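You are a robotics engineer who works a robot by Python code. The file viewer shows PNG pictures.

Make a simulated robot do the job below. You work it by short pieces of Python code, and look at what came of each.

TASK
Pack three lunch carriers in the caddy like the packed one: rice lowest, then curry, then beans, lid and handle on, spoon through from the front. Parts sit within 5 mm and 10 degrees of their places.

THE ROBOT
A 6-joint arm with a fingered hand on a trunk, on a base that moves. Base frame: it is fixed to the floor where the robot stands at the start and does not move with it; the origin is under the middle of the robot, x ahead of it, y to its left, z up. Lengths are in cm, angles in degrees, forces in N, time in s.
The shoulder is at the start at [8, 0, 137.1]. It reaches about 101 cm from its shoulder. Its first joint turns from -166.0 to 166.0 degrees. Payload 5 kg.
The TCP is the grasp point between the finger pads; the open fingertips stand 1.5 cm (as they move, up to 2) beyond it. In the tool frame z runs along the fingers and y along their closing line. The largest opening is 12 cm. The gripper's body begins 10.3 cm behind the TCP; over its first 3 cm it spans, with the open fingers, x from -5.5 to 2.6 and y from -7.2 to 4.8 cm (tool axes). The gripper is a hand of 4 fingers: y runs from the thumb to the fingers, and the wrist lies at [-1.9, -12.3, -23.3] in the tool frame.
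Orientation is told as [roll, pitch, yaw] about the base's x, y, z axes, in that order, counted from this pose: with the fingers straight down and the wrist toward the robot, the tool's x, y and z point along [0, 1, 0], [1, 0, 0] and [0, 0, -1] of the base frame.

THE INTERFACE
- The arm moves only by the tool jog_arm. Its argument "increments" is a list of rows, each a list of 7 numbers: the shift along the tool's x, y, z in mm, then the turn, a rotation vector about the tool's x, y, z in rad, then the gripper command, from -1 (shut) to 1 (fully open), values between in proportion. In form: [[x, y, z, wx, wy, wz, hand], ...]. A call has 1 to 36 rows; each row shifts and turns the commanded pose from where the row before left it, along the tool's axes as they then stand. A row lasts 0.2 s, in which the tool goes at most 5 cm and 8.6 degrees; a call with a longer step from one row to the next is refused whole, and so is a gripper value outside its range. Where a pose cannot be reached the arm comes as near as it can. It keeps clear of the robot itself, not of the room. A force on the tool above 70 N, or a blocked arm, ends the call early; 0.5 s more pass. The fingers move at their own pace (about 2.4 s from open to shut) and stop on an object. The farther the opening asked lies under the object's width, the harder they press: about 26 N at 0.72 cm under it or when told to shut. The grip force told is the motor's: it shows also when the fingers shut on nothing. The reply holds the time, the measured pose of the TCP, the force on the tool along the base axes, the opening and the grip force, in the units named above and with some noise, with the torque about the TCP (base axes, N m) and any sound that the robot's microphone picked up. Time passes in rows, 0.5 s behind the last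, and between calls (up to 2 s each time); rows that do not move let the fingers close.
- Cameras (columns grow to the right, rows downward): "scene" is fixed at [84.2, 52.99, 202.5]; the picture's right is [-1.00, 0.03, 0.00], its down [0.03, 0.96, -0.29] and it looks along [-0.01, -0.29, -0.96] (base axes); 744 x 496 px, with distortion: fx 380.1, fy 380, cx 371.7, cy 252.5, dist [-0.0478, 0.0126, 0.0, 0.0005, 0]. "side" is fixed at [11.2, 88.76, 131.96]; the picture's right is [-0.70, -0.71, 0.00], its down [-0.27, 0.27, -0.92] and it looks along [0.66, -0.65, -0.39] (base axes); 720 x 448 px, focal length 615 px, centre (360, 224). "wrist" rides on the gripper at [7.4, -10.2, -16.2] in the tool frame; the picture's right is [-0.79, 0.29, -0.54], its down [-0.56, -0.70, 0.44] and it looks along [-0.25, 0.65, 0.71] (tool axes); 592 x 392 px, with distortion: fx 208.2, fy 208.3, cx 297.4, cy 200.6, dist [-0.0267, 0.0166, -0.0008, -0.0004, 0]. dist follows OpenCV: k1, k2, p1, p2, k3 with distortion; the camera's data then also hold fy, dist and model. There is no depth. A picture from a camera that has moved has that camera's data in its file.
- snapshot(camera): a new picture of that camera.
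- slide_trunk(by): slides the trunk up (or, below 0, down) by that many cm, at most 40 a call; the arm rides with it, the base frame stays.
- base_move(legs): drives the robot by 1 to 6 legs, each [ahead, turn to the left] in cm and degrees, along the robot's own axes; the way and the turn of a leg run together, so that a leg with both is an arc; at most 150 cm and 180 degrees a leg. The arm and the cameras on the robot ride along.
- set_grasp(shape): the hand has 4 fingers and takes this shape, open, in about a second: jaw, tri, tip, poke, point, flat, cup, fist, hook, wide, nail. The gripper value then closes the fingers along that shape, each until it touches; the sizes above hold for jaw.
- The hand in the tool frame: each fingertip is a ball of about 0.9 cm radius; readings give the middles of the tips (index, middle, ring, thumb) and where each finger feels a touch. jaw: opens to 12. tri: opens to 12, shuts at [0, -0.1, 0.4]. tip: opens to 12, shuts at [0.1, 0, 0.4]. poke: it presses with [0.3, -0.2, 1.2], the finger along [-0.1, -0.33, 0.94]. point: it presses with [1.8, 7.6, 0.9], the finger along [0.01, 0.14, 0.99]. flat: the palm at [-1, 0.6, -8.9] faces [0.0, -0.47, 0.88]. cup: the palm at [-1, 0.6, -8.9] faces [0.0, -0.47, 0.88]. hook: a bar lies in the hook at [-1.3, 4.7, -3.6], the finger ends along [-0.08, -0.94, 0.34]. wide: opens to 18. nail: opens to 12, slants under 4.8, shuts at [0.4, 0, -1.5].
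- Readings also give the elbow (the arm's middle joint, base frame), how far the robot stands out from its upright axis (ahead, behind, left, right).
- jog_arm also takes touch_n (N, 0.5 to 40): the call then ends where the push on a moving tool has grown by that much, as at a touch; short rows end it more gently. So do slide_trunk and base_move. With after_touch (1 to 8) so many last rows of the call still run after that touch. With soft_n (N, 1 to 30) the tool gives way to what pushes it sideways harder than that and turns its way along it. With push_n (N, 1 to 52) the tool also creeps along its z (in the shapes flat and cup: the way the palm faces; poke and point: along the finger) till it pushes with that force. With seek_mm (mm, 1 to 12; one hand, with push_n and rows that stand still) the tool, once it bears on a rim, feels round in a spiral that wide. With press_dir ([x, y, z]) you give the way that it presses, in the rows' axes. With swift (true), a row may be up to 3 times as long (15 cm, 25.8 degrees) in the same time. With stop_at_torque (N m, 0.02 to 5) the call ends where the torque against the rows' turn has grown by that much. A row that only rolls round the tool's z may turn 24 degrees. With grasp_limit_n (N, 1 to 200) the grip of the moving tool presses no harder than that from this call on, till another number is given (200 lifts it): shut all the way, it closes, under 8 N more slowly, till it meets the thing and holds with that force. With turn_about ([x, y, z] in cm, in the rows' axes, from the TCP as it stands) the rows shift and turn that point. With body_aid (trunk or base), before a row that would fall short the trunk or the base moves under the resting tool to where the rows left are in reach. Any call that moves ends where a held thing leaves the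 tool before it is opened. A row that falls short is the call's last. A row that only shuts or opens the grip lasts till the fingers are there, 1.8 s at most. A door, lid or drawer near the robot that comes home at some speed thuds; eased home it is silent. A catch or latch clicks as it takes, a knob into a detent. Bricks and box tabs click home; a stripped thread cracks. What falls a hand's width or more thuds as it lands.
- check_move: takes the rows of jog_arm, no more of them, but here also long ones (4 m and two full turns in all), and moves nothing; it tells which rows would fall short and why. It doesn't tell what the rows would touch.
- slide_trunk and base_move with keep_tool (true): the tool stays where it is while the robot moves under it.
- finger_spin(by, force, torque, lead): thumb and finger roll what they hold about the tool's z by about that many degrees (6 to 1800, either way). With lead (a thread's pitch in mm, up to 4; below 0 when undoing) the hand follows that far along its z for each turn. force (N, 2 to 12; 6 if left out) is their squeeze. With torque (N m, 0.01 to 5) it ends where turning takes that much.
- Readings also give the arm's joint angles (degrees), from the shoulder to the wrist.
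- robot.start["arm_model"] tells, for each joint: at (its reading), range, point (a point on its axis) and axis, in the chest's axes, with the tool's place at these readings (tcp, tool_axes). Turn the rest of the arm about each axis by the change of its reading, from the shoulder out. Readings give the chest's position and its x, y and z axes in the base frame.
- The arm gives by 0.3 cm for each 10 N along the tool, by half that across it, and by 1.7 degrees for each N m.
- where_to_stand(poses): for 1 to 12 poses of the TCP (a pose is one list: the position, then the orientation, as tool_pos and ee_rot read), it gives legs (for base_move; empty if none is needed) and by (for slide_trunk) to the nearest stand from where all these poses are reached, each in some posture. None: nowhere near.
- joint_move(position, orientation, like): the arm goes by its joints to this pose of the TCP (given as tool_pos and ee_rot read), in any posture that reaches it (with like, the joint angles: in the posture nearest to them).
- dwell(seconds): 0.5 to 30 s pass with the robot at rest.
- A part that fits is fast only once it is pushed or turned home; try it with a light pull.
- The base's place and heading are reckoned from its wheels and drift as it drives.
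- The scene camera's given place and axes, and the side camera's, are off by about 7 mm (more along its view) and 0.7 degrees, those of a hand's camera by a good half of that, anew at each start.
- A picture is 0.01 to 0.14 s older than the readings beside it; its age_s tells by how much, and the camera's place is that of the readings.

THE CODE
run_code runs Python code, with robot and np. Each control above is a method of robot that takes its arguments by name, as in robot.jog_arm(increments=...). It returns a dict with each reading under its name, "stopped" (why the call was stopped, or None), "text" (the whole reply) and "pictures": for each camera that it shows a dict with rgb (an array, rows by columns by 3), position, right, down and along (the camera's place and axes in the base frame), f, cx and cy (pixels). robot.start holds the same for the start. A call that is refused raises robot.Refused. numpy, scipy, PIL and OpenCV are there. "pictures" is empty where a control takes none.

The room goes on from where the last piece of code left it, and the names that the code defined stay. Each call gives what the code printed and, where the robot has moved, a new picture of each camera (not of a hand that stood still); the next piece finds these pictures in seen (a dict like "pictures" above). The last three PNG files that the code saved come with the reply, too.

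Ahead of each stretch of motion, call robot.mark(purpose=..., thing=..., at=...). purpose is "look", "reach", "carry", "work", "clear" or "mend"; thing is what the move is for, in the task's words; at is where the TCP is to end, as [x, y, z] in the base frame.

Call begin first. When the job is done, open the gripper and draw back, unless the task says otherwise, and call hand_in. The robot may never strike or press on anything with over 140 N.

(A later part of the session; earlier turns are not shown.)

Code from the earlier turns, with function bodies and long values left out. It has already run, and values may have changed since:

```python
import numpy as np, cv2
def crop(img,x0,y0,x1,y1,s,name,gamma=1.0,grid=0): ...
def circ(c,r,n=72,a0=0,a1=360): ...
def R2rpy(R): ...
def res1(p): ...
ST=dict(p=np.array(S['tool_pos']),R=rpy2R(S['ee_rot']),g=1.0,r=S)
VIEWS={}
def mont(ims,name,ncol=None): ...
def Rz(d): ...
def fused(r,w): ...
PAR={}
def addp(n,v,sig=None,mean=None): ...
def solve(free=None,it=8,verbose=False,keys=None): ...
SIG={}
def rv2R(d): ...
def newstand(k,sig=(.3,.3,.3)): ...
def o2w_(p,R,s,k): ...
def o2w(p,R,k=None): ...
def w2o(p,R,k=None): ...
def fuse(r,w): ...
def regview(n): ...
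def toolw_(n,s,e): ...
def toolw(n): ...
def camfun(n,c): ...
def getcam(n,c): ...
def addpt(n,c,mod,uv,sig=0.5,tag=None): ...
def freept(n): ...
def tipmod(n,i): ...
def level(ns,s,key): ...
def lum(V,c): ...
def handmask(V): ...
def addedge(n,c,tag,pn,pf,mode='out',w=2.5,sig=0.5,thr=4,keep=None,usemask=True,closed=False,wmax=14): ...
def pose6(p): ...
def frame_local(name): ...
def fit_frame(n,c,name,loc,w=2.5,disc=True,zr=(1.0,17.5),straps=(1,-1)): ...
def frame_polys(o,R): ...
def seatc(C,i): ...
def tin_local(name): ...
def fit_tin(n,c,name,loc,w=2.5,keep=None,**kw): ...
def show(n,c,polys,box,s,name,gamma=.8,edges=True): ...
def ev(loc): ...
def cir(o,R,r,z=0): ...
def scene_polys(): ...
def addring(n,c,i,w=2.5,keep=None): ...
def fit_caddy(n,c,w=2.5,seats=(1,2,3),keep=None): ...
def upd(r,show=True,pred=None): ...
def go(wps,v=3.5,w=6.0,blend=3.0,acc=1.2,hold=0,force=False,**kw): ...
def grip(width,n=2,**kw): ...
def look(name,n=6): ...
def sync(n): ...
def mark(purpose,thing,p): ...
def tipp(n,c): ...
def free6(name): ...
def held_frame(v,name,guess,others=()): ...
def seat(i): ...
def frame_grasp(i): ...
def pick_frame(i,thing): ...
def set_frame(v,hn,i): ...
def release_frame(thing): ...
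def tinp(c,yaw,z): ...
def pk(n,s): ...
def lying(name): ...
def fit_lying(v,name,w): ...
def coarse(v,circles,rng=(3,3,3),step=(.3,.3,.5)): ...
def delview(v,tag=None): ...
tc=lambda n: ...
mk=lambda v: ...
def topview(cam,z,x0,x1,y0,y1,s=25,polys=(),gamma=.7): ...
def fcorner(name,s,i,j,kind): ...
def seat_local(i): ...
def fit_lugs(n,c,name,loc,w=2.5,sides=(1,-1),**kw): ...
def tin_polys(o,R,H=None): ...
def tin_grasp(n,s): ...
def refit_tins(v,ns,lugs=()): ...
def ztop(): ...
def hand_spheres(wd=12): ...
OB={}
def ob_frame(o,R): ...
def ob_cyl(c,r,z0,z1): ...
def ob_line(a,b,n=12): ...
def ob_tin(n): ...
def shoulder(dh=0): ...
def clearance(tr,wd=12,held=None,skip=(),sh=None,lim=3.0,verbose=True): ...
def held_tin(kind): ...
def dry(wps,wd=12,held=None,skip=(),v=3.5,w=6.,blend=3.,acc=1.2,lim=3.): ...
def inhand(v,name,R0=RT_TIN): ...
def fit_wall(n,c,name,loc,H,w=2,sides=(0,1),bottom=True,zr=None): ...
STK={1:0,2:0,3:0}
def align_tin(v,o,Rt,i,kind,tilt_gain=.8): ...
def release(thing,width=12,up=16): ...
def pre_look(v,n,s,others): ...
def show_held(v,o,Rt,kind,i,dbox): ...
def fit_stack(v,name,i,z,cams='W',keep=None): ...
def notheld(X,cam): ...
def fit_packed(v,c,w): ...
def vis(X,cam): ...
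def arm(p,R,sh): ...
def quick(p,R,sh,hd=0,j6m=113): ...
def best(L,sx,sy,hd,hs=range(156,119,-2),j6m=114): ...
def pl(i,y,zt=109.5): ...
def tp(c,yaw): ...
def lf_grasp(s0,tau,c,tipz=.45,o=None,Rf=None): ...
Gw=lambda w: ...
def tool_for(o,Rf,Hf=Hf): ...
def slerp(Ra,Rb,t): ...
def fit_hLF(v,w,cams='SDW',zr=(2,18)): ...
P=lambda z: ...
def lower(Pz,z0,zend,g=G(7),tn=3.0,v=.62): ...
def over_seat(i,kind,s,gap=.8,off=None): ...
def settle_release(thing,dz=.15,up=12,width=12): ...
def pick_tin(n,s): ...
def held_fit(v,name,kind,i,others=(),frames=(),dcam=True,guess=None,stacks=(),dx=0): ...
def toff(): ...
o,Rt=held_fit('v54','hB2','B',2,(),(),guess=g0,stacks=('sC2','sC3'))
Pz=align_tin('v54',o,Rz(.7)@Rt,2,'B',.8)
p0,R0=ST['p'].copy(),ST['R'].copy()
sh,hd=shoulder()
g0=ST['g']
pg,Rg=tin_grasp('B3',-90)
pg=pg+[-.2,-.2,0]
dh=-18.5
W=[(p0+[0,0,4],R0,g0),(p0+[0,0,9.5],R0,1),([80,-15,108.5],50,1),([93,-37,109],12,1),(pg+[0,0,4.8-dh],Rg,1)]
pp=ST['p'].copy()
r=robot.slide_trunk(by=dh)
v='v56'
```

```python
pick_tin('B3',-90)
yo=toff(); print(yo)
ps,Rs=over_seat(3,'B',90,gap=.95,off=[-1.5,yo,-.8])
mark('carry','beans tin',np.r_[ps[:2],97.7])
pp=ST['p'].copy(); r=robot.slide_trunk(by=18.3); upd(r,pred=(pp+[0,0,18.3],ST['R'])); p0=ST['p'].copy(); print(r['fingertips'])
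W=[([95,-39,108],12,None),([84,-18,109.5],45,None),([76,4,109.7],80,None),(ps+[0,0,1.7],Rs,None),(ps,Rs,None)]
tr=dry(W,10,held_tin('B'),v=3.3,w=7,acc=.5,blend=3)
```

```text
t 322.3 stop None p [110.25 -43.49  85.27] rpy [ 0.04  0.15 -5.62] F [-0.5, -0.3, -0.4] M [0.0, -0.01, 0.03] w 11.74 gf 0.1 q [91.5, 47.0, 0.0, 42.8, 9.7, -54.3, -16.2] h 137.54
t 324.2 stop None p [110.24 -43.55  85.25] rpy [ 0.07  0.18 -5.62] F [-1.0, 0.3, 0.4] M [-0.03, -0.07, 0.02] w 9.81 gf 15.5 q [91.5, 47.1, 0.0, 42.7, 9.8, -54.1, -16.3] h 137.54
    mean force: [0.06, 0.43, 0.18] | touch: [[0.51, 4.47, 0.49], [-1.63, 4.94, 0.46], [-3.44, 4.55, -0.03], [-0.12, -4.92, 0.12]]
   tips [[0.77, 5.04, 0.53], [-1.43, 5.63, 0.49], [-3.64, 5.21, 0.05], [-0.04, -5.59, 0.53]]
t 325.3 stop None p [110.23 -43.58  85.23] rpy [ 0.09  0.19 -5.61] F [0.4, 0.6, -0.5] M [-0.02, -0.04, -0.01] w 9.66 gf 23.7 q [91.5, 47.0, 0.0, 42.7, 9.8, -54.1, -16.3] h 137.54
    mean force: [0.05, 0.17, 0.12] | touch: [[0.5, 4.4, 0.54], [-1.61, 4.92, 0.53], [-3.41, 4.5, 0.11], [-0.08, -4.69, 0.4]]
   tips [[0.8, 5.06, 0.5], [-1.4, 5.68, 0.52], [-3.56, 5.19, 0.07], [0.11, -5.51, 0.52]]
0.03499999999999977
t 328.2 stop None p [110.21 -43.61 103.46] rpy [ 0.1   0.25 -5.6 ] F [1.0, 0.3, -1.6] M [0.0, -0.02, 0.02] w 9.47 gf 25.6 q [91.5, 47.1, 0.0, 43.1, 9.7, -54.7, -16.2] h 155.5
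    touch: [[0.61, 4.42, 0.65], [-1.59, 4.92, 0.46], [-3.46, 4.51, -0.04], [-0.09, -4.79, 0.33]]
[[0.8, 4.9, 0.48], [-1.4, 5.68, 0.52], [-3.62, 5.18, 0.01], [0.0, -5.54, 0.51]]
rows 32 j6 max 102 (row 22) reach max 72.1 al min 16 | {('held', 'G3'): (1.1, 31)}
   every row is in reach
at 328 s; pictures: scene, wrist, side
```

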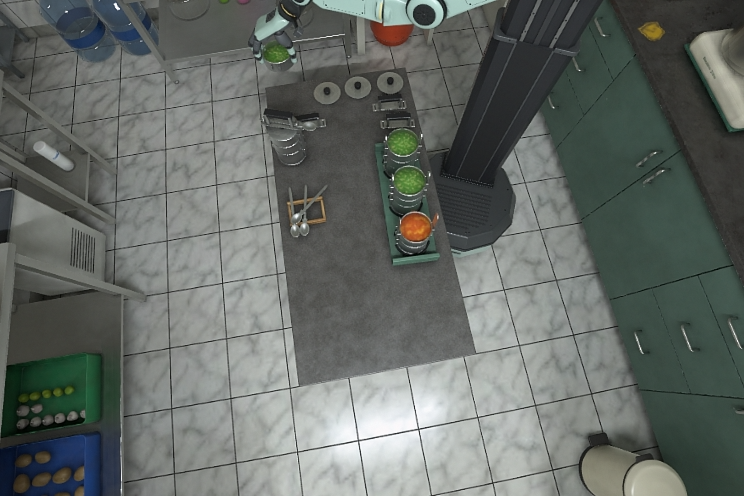

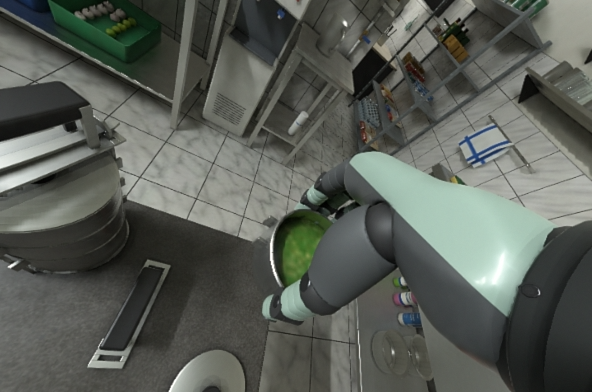

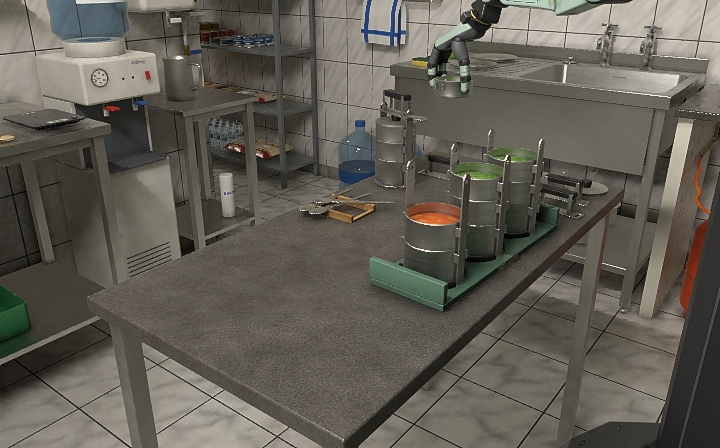

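```python
look('v57',10)
r=go(W,v=3.3,w=7,acc=.5,hold=2,blend=3)
look('v58')
o,Rt=held_fit('v58','hB3','B',3,(),(),guess=np.r_[-1.5,yo,-.85,0,1,0],stacks=('sC3',))
show_held('v58',o,Rt,'B',3,(385,95,495,200))
crop(VIEWS['v57']['W'].img,0,70,180,290,6,'c.png',gamma=.7,grid=10);
```

```text
t 335.1 stop None p [ 67.32  13.44 107.1 ] rpy [ 0.15  0.31 93.83] F [0.1, 1.7, -1.7] M [0.0, 0.06, 0.01] w 9.49 gf 26.0 q [38.0, 11.3, 0.0, 109.9, 31.3, -98.8, -47.9] h 155.37
    mean force: [0.23, -0.14, -1.6] | touch: [[0.5, 4.38, 0.51], [-1.44, 4.88, 0.52], [-3.4, 4.49, 0.0], [-0.13, -4.71, 0.53]]
in hand [-1.65  0.29 -0.89  1.48  1.07 -0.75] [0.04 0.05 0.07 0.47 0.65 0.65] n [ 0.03 -0.05 -0.   -0.03  0.02 -0.02] st4 [ 0.9  -0.13  1.61]
rim [ 68.98  13.8  107.99] tilt/yaw [   1.81   -1.25 -175.46] bottom [ 68.89  13.65 103.49] frame [68.74 13.32  4.35]
at 335 s; pictures: scene, wrist, side, a.png, b.png, c.png
```

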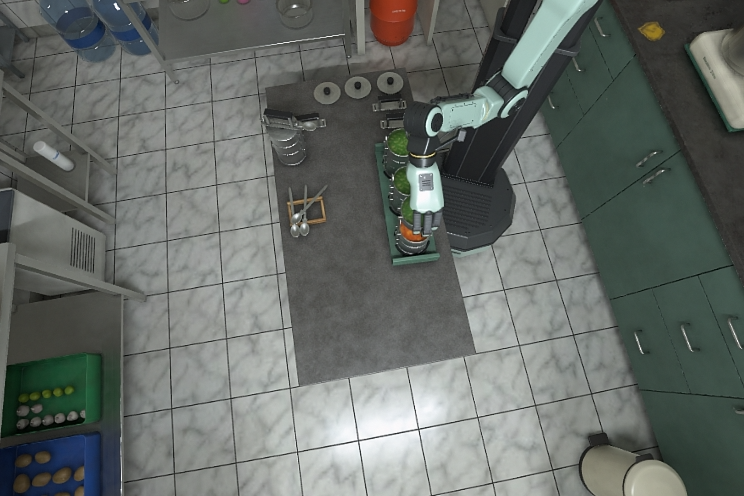

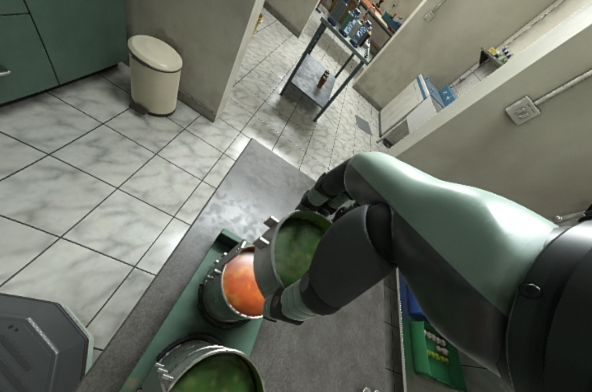

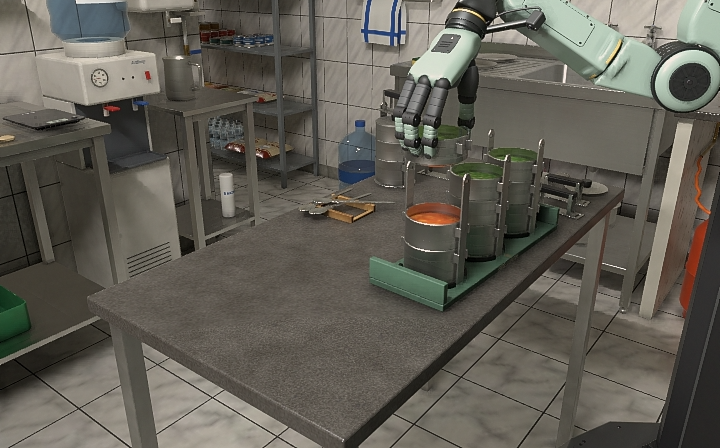

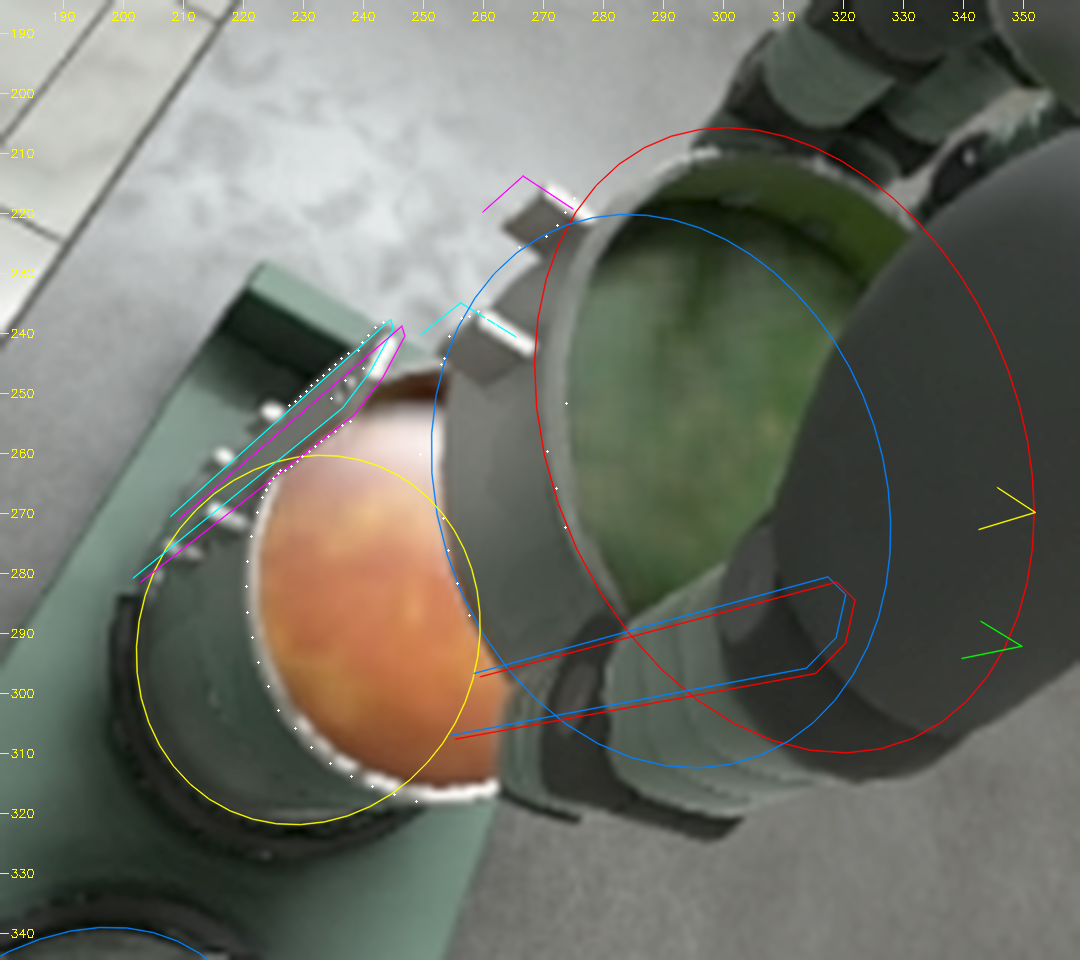

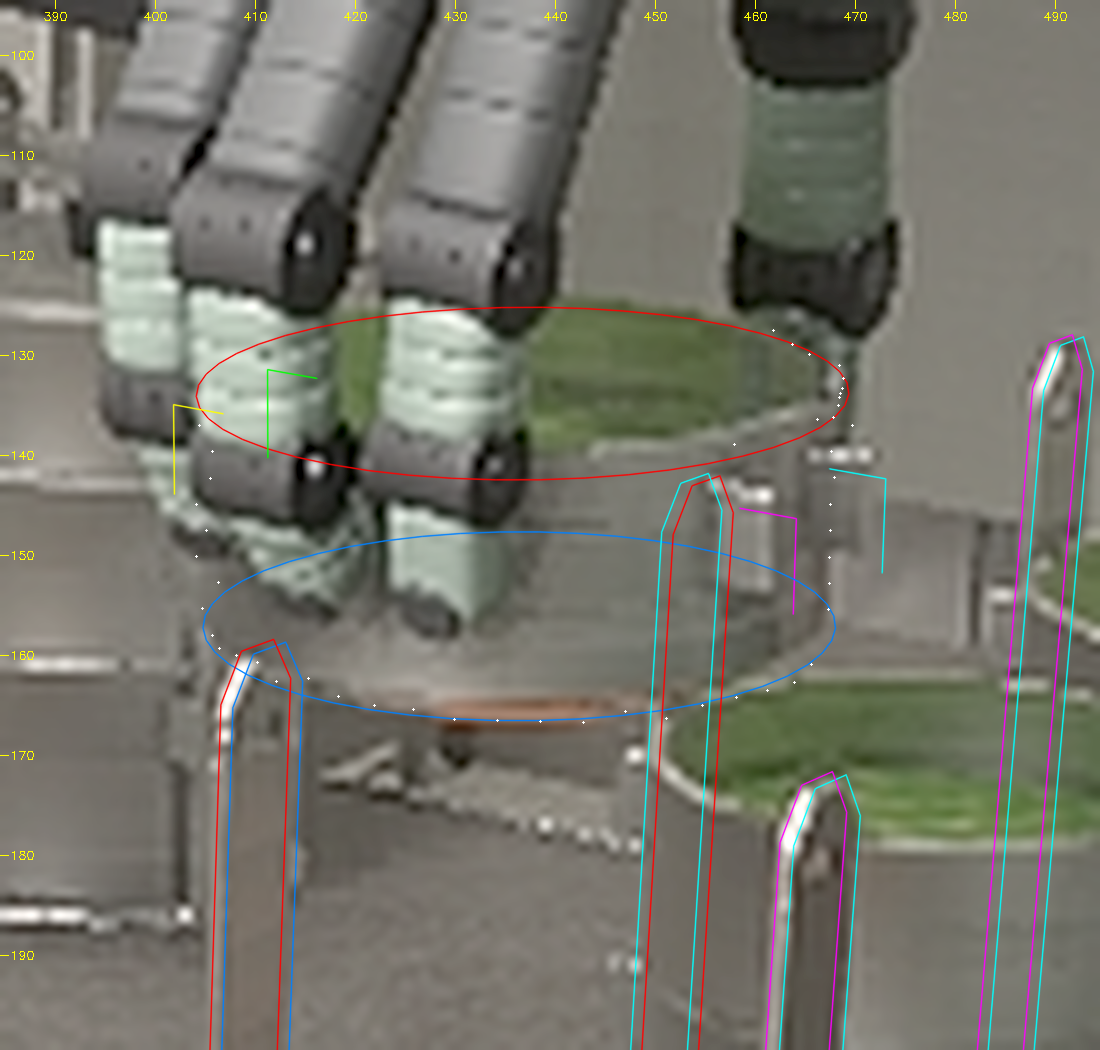

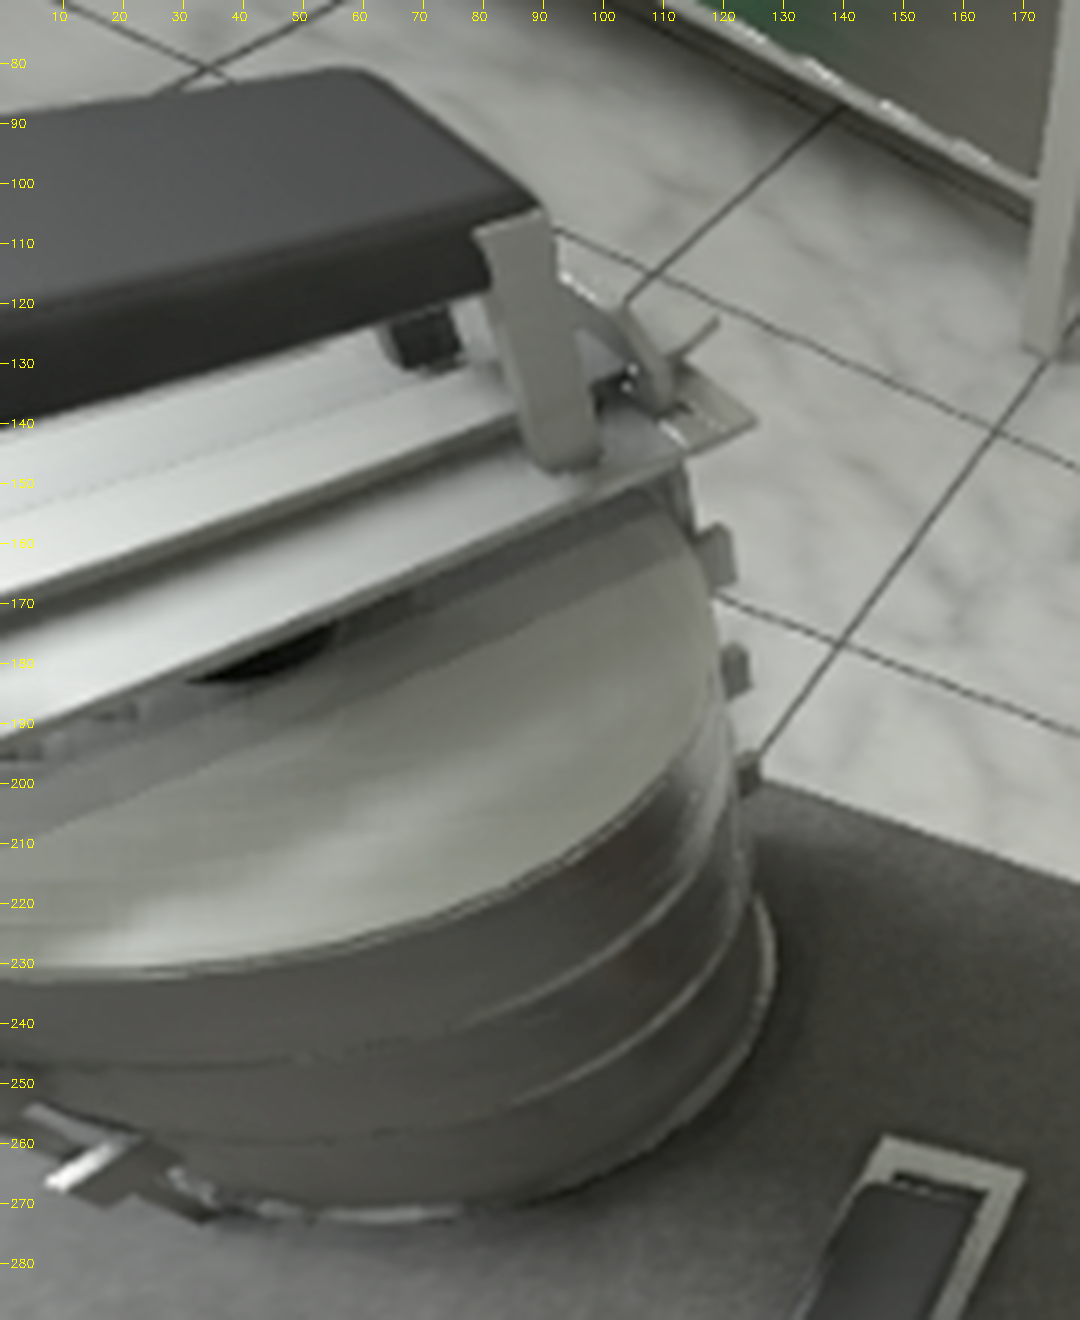

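```python
delview('v58','hB3')
o,Rt=held_fit('v58','hB3','B',3,(),(),guess=np.r_[-1.95,.0,-.85,0,2,0],stacks=('sC3',))
show_held('v58',o,Rt,'B',3,(385,95,495,200))
```

```text
in hand [-1.97 -0.03 -0.89  0.1   2.06  1.93] [0.02 0.04 0.06 0.38 0.32 0.43] n [ 0.03 -0.05 -0.   -0.02  0.01 -0.02] st4 [ 0.9  -0.13  1.61]
rim [ 69.32  13.5  107.98] tilt/yaw [   0.47   -2.21 -178.13] bottom [ 69.15  13.46 103.49] frame [68.74 13.32  4.35]
at 335 s; pictures: a.png, b.png
```

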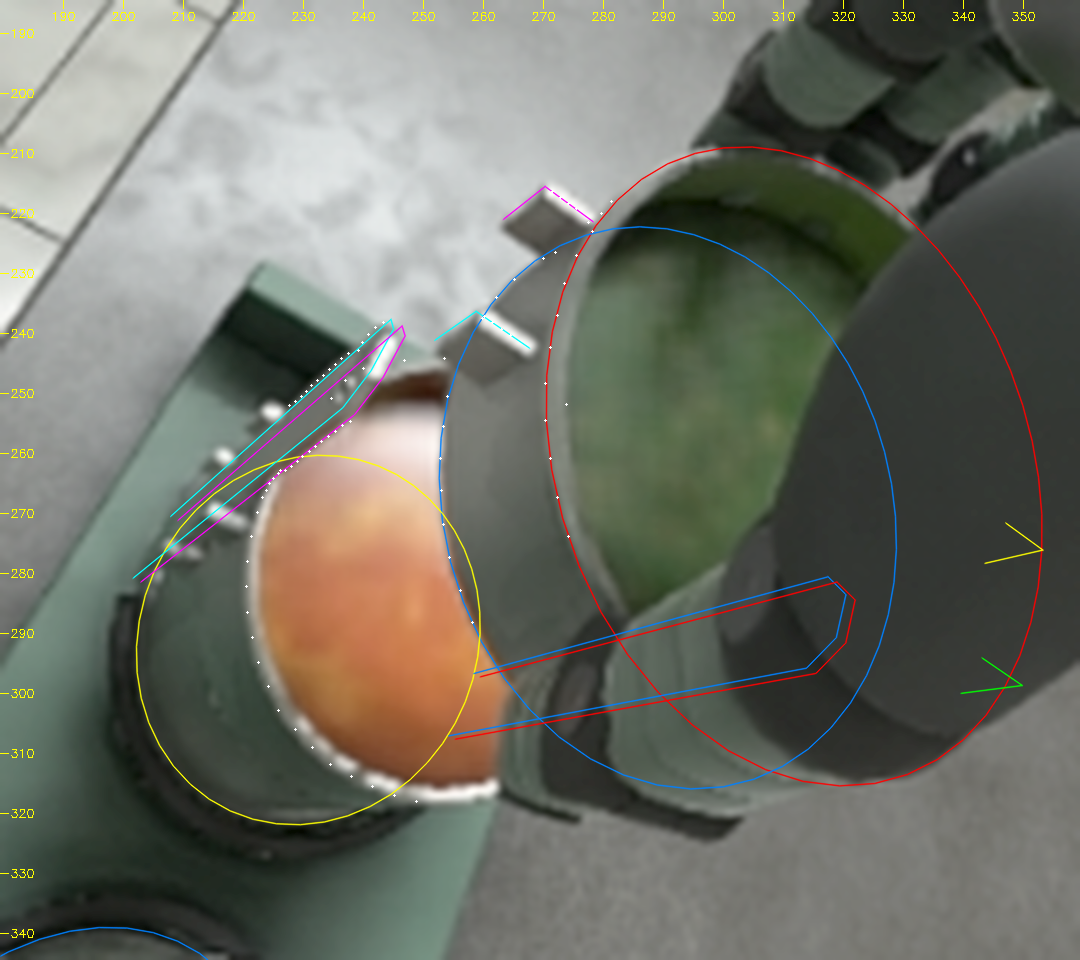

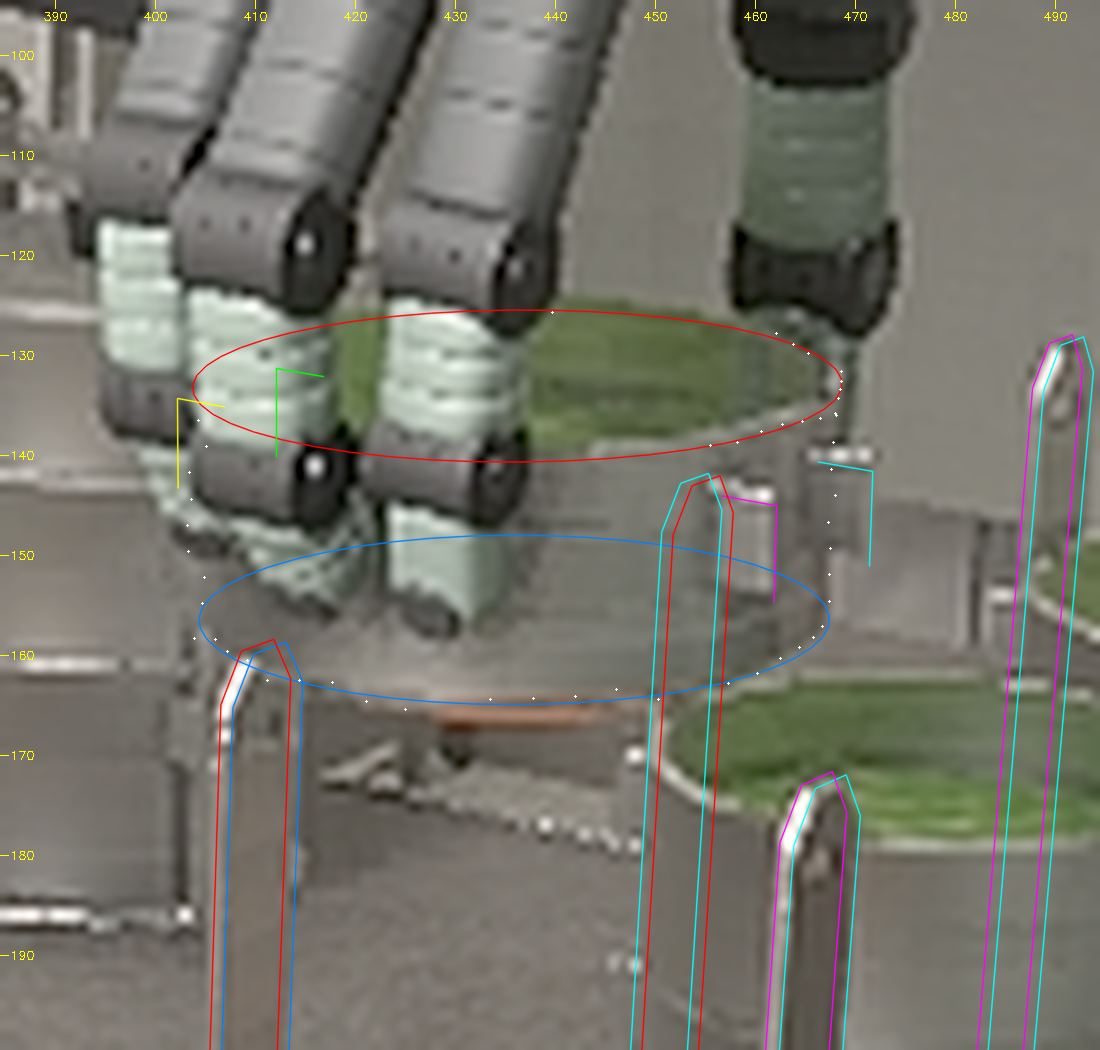

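```python
Pz=align_tin('v58',o-[-.03,.05,0],Rt,3,'B',.85)
print(Pz(o[2])[0]-ST['p'],R2rpy(Pz(0)[1]))
z=lower(Pz,o[2],97.7)
print(ST['r']['fingertips'])
```

```text
[-0.56 -0.21 -0.06] [-1.73 -0.01 96.29]
t 340.0 stop stopped in row 18: the force on the tool changed by as much as was asked; the commanded pose now lies on the row's line, as far along as the tool got p [66.75 13.16 97.36] rpy [-2.12 -0.06 96.46] F [-0.9, 0.5, -0.8] M [-0.03, 0.0, 0.01] w 9.46 gf 25.9 q [37.7, 6.0, 0.0, 99.5, 31.1, -84.9, -59.2] h 155.37
    touch: [[0.59, 4.26, 0.35], [-1.62, 4.9, 0.43], [-3.38, 4.45, 0.06], [-0.1, -4.78, 0.57]] | stopped in row 18: the force on the tool changed by as much as was asked; the commanded pose now lies on the row's line, as far along as the tool got
rim z 98.3051375567485
[[0.82, 4.87, 0.57], [-1.56, 5.53, 0.42], [-3.62, 5.18, 0.01], [0.0, -5.54, 0.51]]
at 340 s; pictures: scene, wrist, side
```

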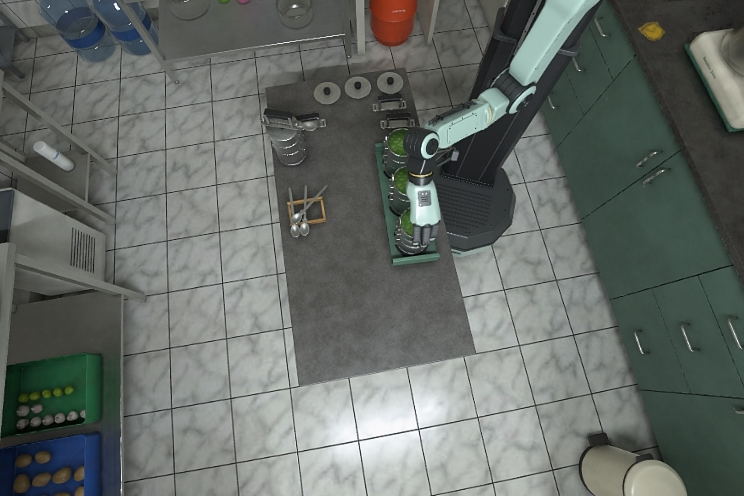

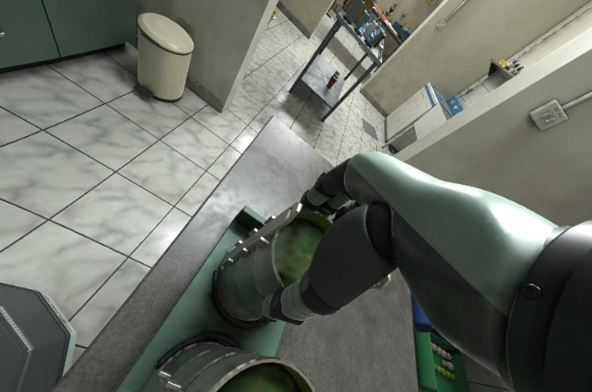

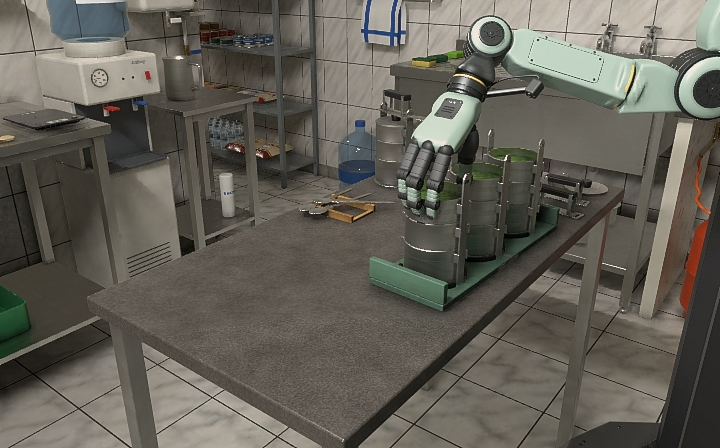

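```python
free=release('beans tin',11.8,10)
look('v59'); STK[3]=15.4
fit_stack('v59','sB3',3,98.45,'W',vis); OB['S3']=ob_cyl(PAR['G3'],5.1,83.5,98.5)
a=crop(VIEWS['v59']['S'].img,255,60,425,145,7,'a.png',gamma=.7,grid=10)
a=crop(VIEWS['v29']['W'].img,110,45,350,205,5,'b.png',gamma=.7,grid=10)
a=crop(VIEWS['v51']['W'].img,290,260,440,392,8,'c.png',gamma=.7,grid=10)
print([ (k,VIEWS[k]['stand'],np.round(toolw(k)[0]),np.round(R2rpy(toolw(k)[1]))) for k in VIEWS])
```

```text
t 345.4 stop None p [66.75 13.16 97.36] rpy [-2.14 -0.09 96.42] F [0.6, -0.8, -0.6] M [0.01, 0.0, -0.01] w 11.17 gf 0.0 q [37.8, 6.0, 0.0, 99.5, 31.2, -84.8, -59.2] h 155.37
    mean force: [-0.05, 0.03, 0.08]
   tips [[0.78, 6.82, 0.36], [-1.59, 6.73, 0.46], [-3.6, 6.91, -0.04], [0.03, -6.9, 0.23]]
   free True
sB3 [68.69 13.31 98.45] [0.06 0.13 0.21] frame [68.74 13.32  4.35]
[('v0', 0, array([ 54., -26., 104.]), array([0., 0., 0.])), ('v1', 1, array([ 68., -26., 113.]), array([0., 0., 0.])), ('v2', 1, array([ 89., -12., 108.]), array([0., 0., 0.])), ('v3', 1, array([ 90., -12., 104.]), array([-0., -0.,  7.])), ('v4', 1, array([ 90., -13., 100.]), array([-0., -0.,  8.])), ('v5', 1, array([ 71., -13., 105.]), array([-0.,  0., 12.])), ('v6', 1, array([ 71., -13., 102.]), array([ 0.,  0., 13.])), ('v7', 1, array([ 90.,   2., 104.]), array([ 0., -0.,  9.])), ('v8', 1, array([ 69.,   0., 105.]), array([ 0.,  0., 12.])), ('v9', 1, array([ 70.,   0., 102.]), array([ 1., -0., 13.])), ('v10', 1, array([ 88.,  14., 104.]), array([ 0., -0., 12.])), ('v11', 1, array([ 68.,  14., 105.]), array([ 0.,  0., 12.])), ('v12', 1, array([ 68.,  14., 102.]), array([ 0.,  0., 13.])), ('v13', 1, array([ 68.,  14., 112.]), array([ 0.,  0., 13.])), ('v14', 2, array([ 96.,  15., 112.]), array([ 0.,  0., 14.])), ('v15', 2, array([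 96.,  15., 112.]), array([ 0.,  0., 14.])), ('v16', 2, array([ 96.,  15., 112.]), array([ 0.,  0., 14.])), ('v17', 2, array([92., 35., 92.]), array([ -0.,   0., -72.])), ('v18', 2, array([92., 35., 87.]), array([  0.,   0., -71.])), ('v19', 2, array([ 72., -13., 109.]), array([ -0.,  -0., -85.])), ('v20', 2, array([ 73., -13., 101.]), array([ -1.,  -0., -85.])), ('v21', 2, array([ 73., -13.,  89.]), array([ -1.,  -0., -85.])), ('v22', 2, array([104.,  21.,  90.]), array([ -0.,   0., -60.])), ('v23', 2, array([ 73., -14., 108.]), array([ -0.,   0., -85.])), ('v24', 2, array([ 73., -13.,  94.]), array([ -0.,   0., -86.])), ('v25', 2, array([ 73., -13.,  94.]), array([  0.,   0., -86.])), ('v26', 2, array([62., 31., 89.]), array([  0.,  -0., -54.])), ('v27', 2, array([ 73., -13., 107.]), array([ -0.,  -0., -85.])), ('v28', 2, array([ 72., -13.,  98.]), array([  1.,   0., -87.])), ('v29', 2, array([ 72., -13.,  98.]), array([  1.,   0., -87.])), ('v30', 2, array([93., -1., 97.]), array([ 16.,  -1., -19.])), ('v31', 2, array([93., -0., 90.]), array([ 17.,  -0., -18.])), ('v32', 2, array([93., -0., 86.]), array([ 18.,  -0., -19.])), ('v33', 2, array([93., -0., 90.]), array([ 18.,  -0., -18.])), ('v34', 2, array([69., 14., 94.]), array([-84.,   1.,   5.])), ('v35', 2, array([69., 14., 92.]), array([-85.,   1.,   5.])), ('v36', 2, array([69., 14., 92.]), array([-85.,   1.,   6.])), ('v37', 2, array([99., 51., 92.]), array([ 0., -0., 79.])), ('v38', 3, array([93., 31., 95.]), array([ 0., -0., 79.])), ('v39', 3, array([ 67.,  13., 109.]), array([-0.,  0., 94.])), ('v40', 3, array([67., 13., 89.]), array([-1.,  0., 96.])), ('v41', 3, array([72., 46., 92.]), array([ -0.,   0., 115.])), ('v42', 4, array([69., 35., 95.]), array([  0.,   0., 114.])), ('v43', 4, array([ 68.,   0., 109.]),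 array([-0., -0., 93.])), ('v44', 4, array([68., -0., 89.]), array([-2., -1., 93.])), ('v45', 4, array([73., 32., 90.]), array([-0.,  0., 70.])), ('v46', 4, array([ 69.,  -0., 107.]), array([ 0., -0., 93.])), ('v47', 4, array([68., -0., 94.]), array([-3.,  1., 94.])), ('v48', 4, array([58., 45., 91.]), array([ 0., -0., 78.])), ('v49', 4, array([ 67.,  13., 108.]), array([ 0.,  0., 94.])), ('v50', 4, array([67., 13., 93.]), array([-1., -0., 94.])), ('v51', 4, array([ 89., -31.,  90.]), array([  0.,  -0., -53.])), ('v52', 4, array([ 89., -31.,  85.]), array([ -0.,   0., -53.])), ('v53', 4, array([ 89., -31.,  89.]), array([ -0.,   0., -53.])), ('v54', 4, array([ 68.,  -0., 107.]), array([-0.,  0., 91.])), ('v55', 4, array([68., -0., 98.]), array([-2.,  0., 92.])), ('v56', 4, array([110., -43.,  90.]), array([ 0.,  0., -7.])), ('v57', 4, array([110., -44., 103.]), array([ 0.,  0., -6.])), ('v58', 4, array([ 67.,  13., 107.]), array([ 0.,  0., 94.])), ('v59', 4, array([67., 13., 97.]), array([-2., -0., 96.]))]
at 347 s; pictures: scene, wrist, side, a.png, b.png, c.png
```

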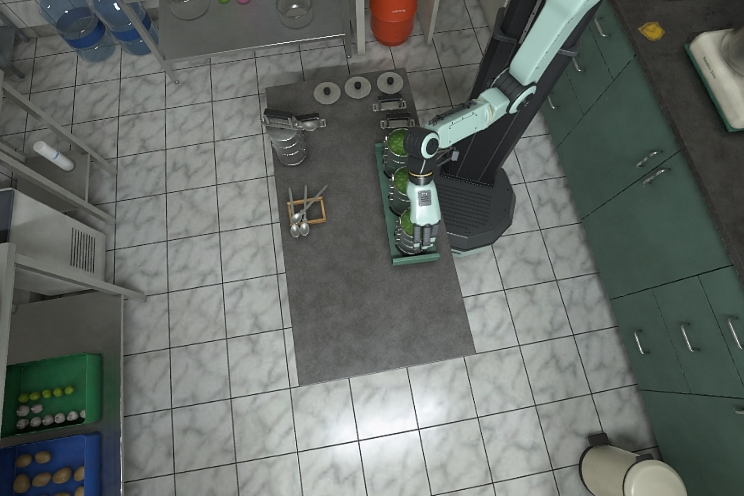

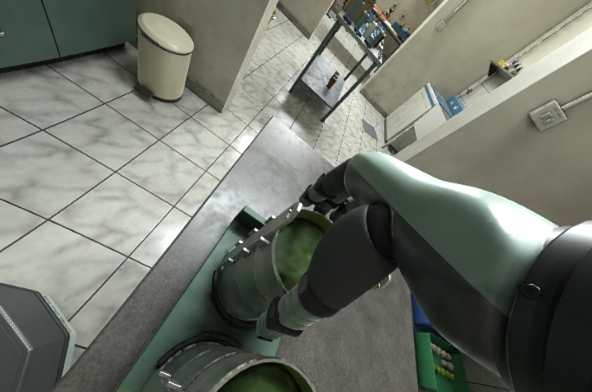

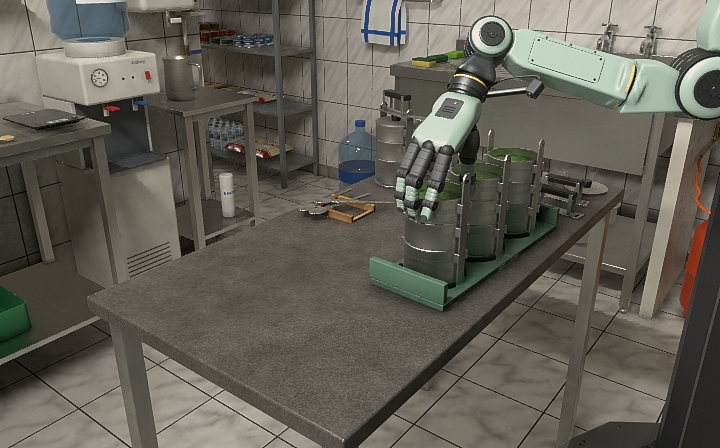

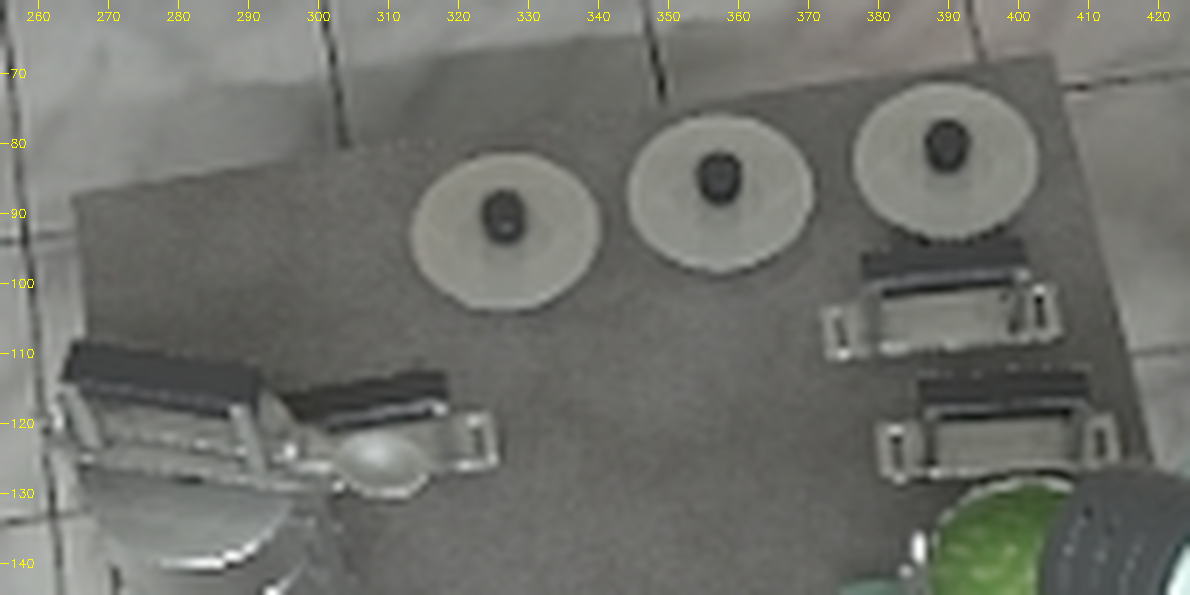

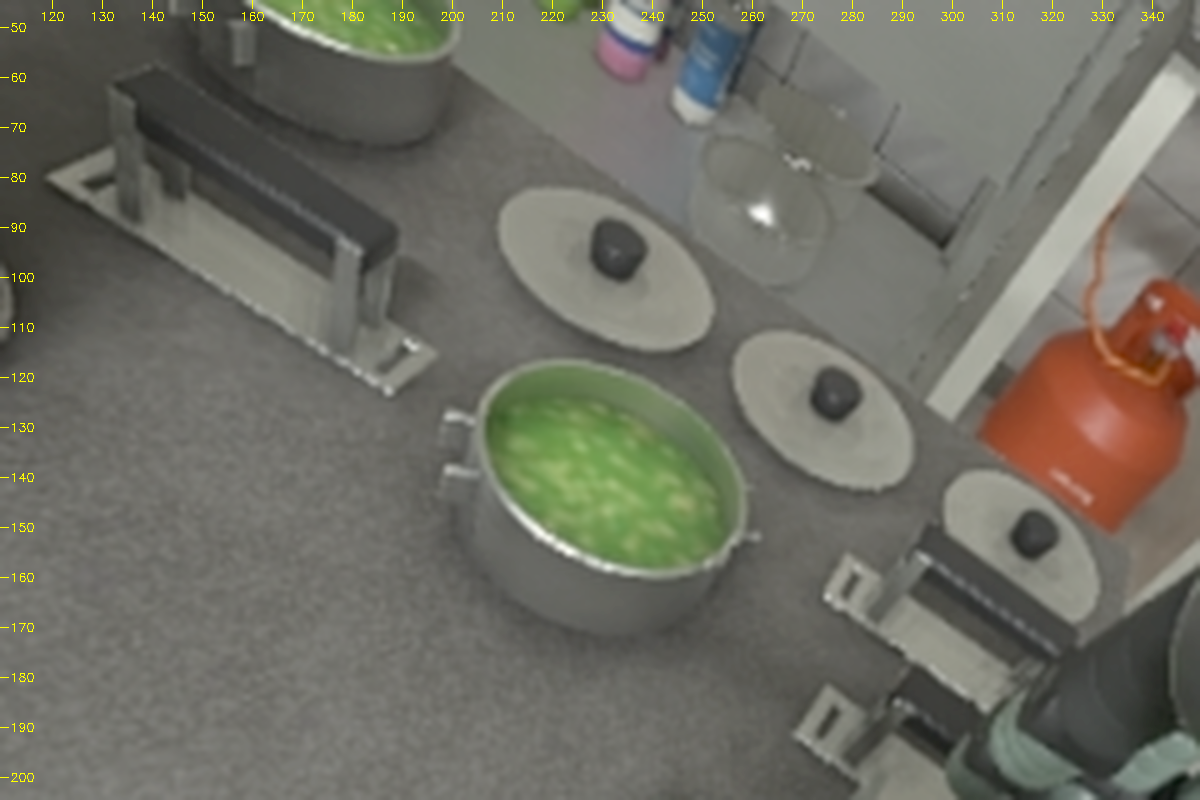

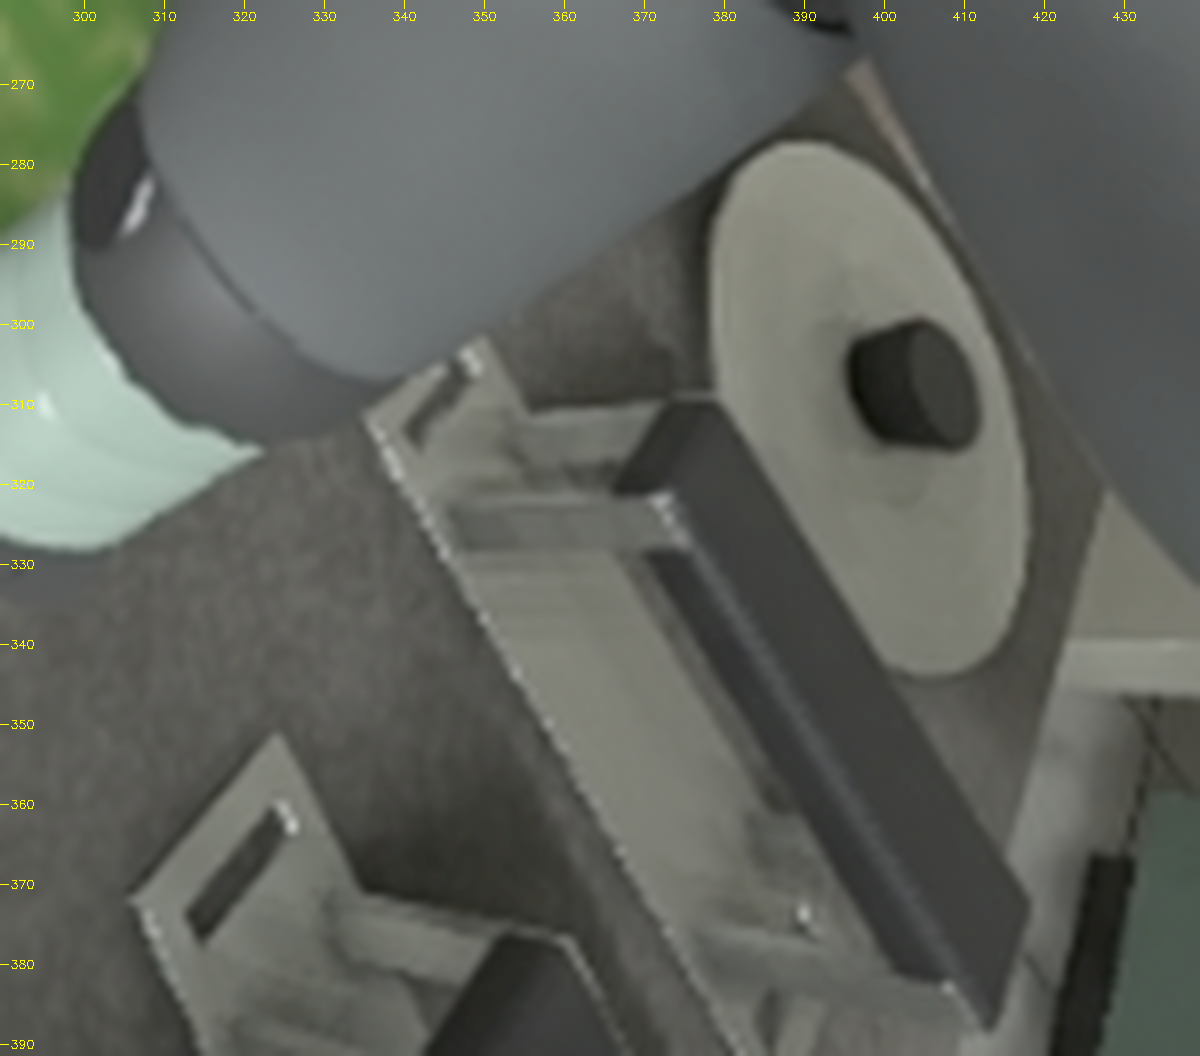

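```python
addp('LD',[5.05,.6,1.1,1.7],[.2,.4,.2,.4])   # disc radius, disc top above table, knob radius, knob height
ZTB=81.75
for i,k in enumerate(('k1','k2','k3'),1): addp(f'L{i}',PAR[k][:2],[1,1])
def lid_local(n): return [n,'LD'],lambda a,D:(np.array([a[0],a[1],ZTB+D[1]]),np.eye(3))
def lid_polys(o,R):
    D=PAR['LD']; return [cir(o,R,D[0]),cir(o,R,D[2]),cir(o,R,D[2],D[3])]
def fit_lid(v,c,name,loc,w=2.5,knob=True,keep=None,disc=True,**kw):
    pn,lf=loc; k=len(pn); pa=pn+['LD']; cam=getcam(v,c); o,R=ev(loc); q=R.T@(cam.C-o); a0=np.arctan2(q[1],q[0])
    a=np.radians(np.arange(0,360,6)); U=np.stack([np.cos(a),np.sin(a),0*a],1)
    def pf(*p): o,R=lf(*p[:k]); return o+(U*p[k][0])@R.T
    if disc: addedge(v,c,name+'disc',pa,pf,'any',w,closed=True,thr=4,keep=keep,**kw)
    if knob:
        aa=np.linspace(-1.3,1.3,9)
        for tag,an,top in (('kb',a0+aa,0),('kt',a0+np.pi+aa,1)):
            def pf(*p,an=an,top=top): o,R=lf(*p[:k]); D=p[k]; return o+np.stack([D[2]*np.cos(an),D[2]*np.sin(an),0*an+top*D[3]],1)@R.T
            addedge(v,c,name+tag,pa,pf,'any',w,thr=6,sig=.6,**kw)
        for s in (1,-1):
            def pf(*p,s=s): o,R=lf(*p[:k]); D=p[k]; z=np.linspace(.2,.8,4)*D[3]; return o+np.stack([0*z+D[2]*np.cos(a0+s*np.pi/2),0*z+D[2]*np.sin(a0+s*np.pi/2),z],1)@R.T
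            if c=='W': addedge(v,c,name+f'ks{s}',pa,pf,'any',w,thr=6,sig=.7,**kw)
LV=[('v59','S',(1,2,3)),('v29','W',(1,2,3)),('v21','W',(1,2)),('v27','W',(1,2,3)),('v51','W',(3,)),('v53','W',(3,)),('v57','W',(1,))]
for w in (4,2.5,1.5):
    for v,c,ls in LV:
        for i in ls: fit_lid(v,c,f'L{i}',lid_local(f'L{i}'),w,usemask=v not in('v51','v53'))
    for w2 in (w,): fit_tin('v53','W','B3',tin_local('B3'),w2+1); fit_tin('v52','W','B3',tin_local('B3'),w2+1)
    solve(['L1','L2','L3','LD','n_v53','n_v52','n_v57','n_v51'],it=4)
print([ (k,PAR[k],SIG[k]) for k in ('L1','L2','L3','LD','n_v53','n_v52','n_v57','n_v51')])
LP=sum([lid_polys(*ev(lid_local(f'L{i}'))) for i in (1,2,3)],[])
mont([show('v29','W',LP,(200,70,340,180),6,None),show('v51','W',LP,(360,265,440,355),7,None)],'a.png')
mont([show('v59','S',LP,(305,62,410,112),8,None),show('v57','W',LP,(160,340,260,392),7,None)],'b.png',1)
```

```text
[('L1', array([ 96.24, -46.56]), array([0.03, 0.05])), ('L2', array([ 84.57, -48.65]), array([0.02, 0.06])), ('L3', array([ 72.16, -50.34]), array([0.03, 0.05])), ('LD', array([5.07, 0.53, 1.08, 1.72]), array([0.01, 0.04, 0.02, 0.03])), ('n_v53', array([ 0.18,  0.13, -0.04,  0.06, -0.08,  0.06]), array([0.04, 0.04, 0.04, 0.09, 0.07, 0.08])), ('n_v52', array([ 0.15,  0.13, -0.04,  0.01,  0.04,  0.13]), array([0.06, 0.06, 0.05, 0.1 , 0.09, 0.09])), ('n_v57', array([ 0.18,  0.06, -0.03,  0.04, -0.11, -0.01]), array([0.04, 0.05, 0.08, 0.09, 0.09, 0.1 ])), ('n_v51', array([ 0.23,  0.18, -0.12, -0.01, -0.03,  0.02]), array([0.02, 0.02, 0.04, 0.08, 0.06, 0.06]))]
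at 347 s; pictures: a.png, b.png
```

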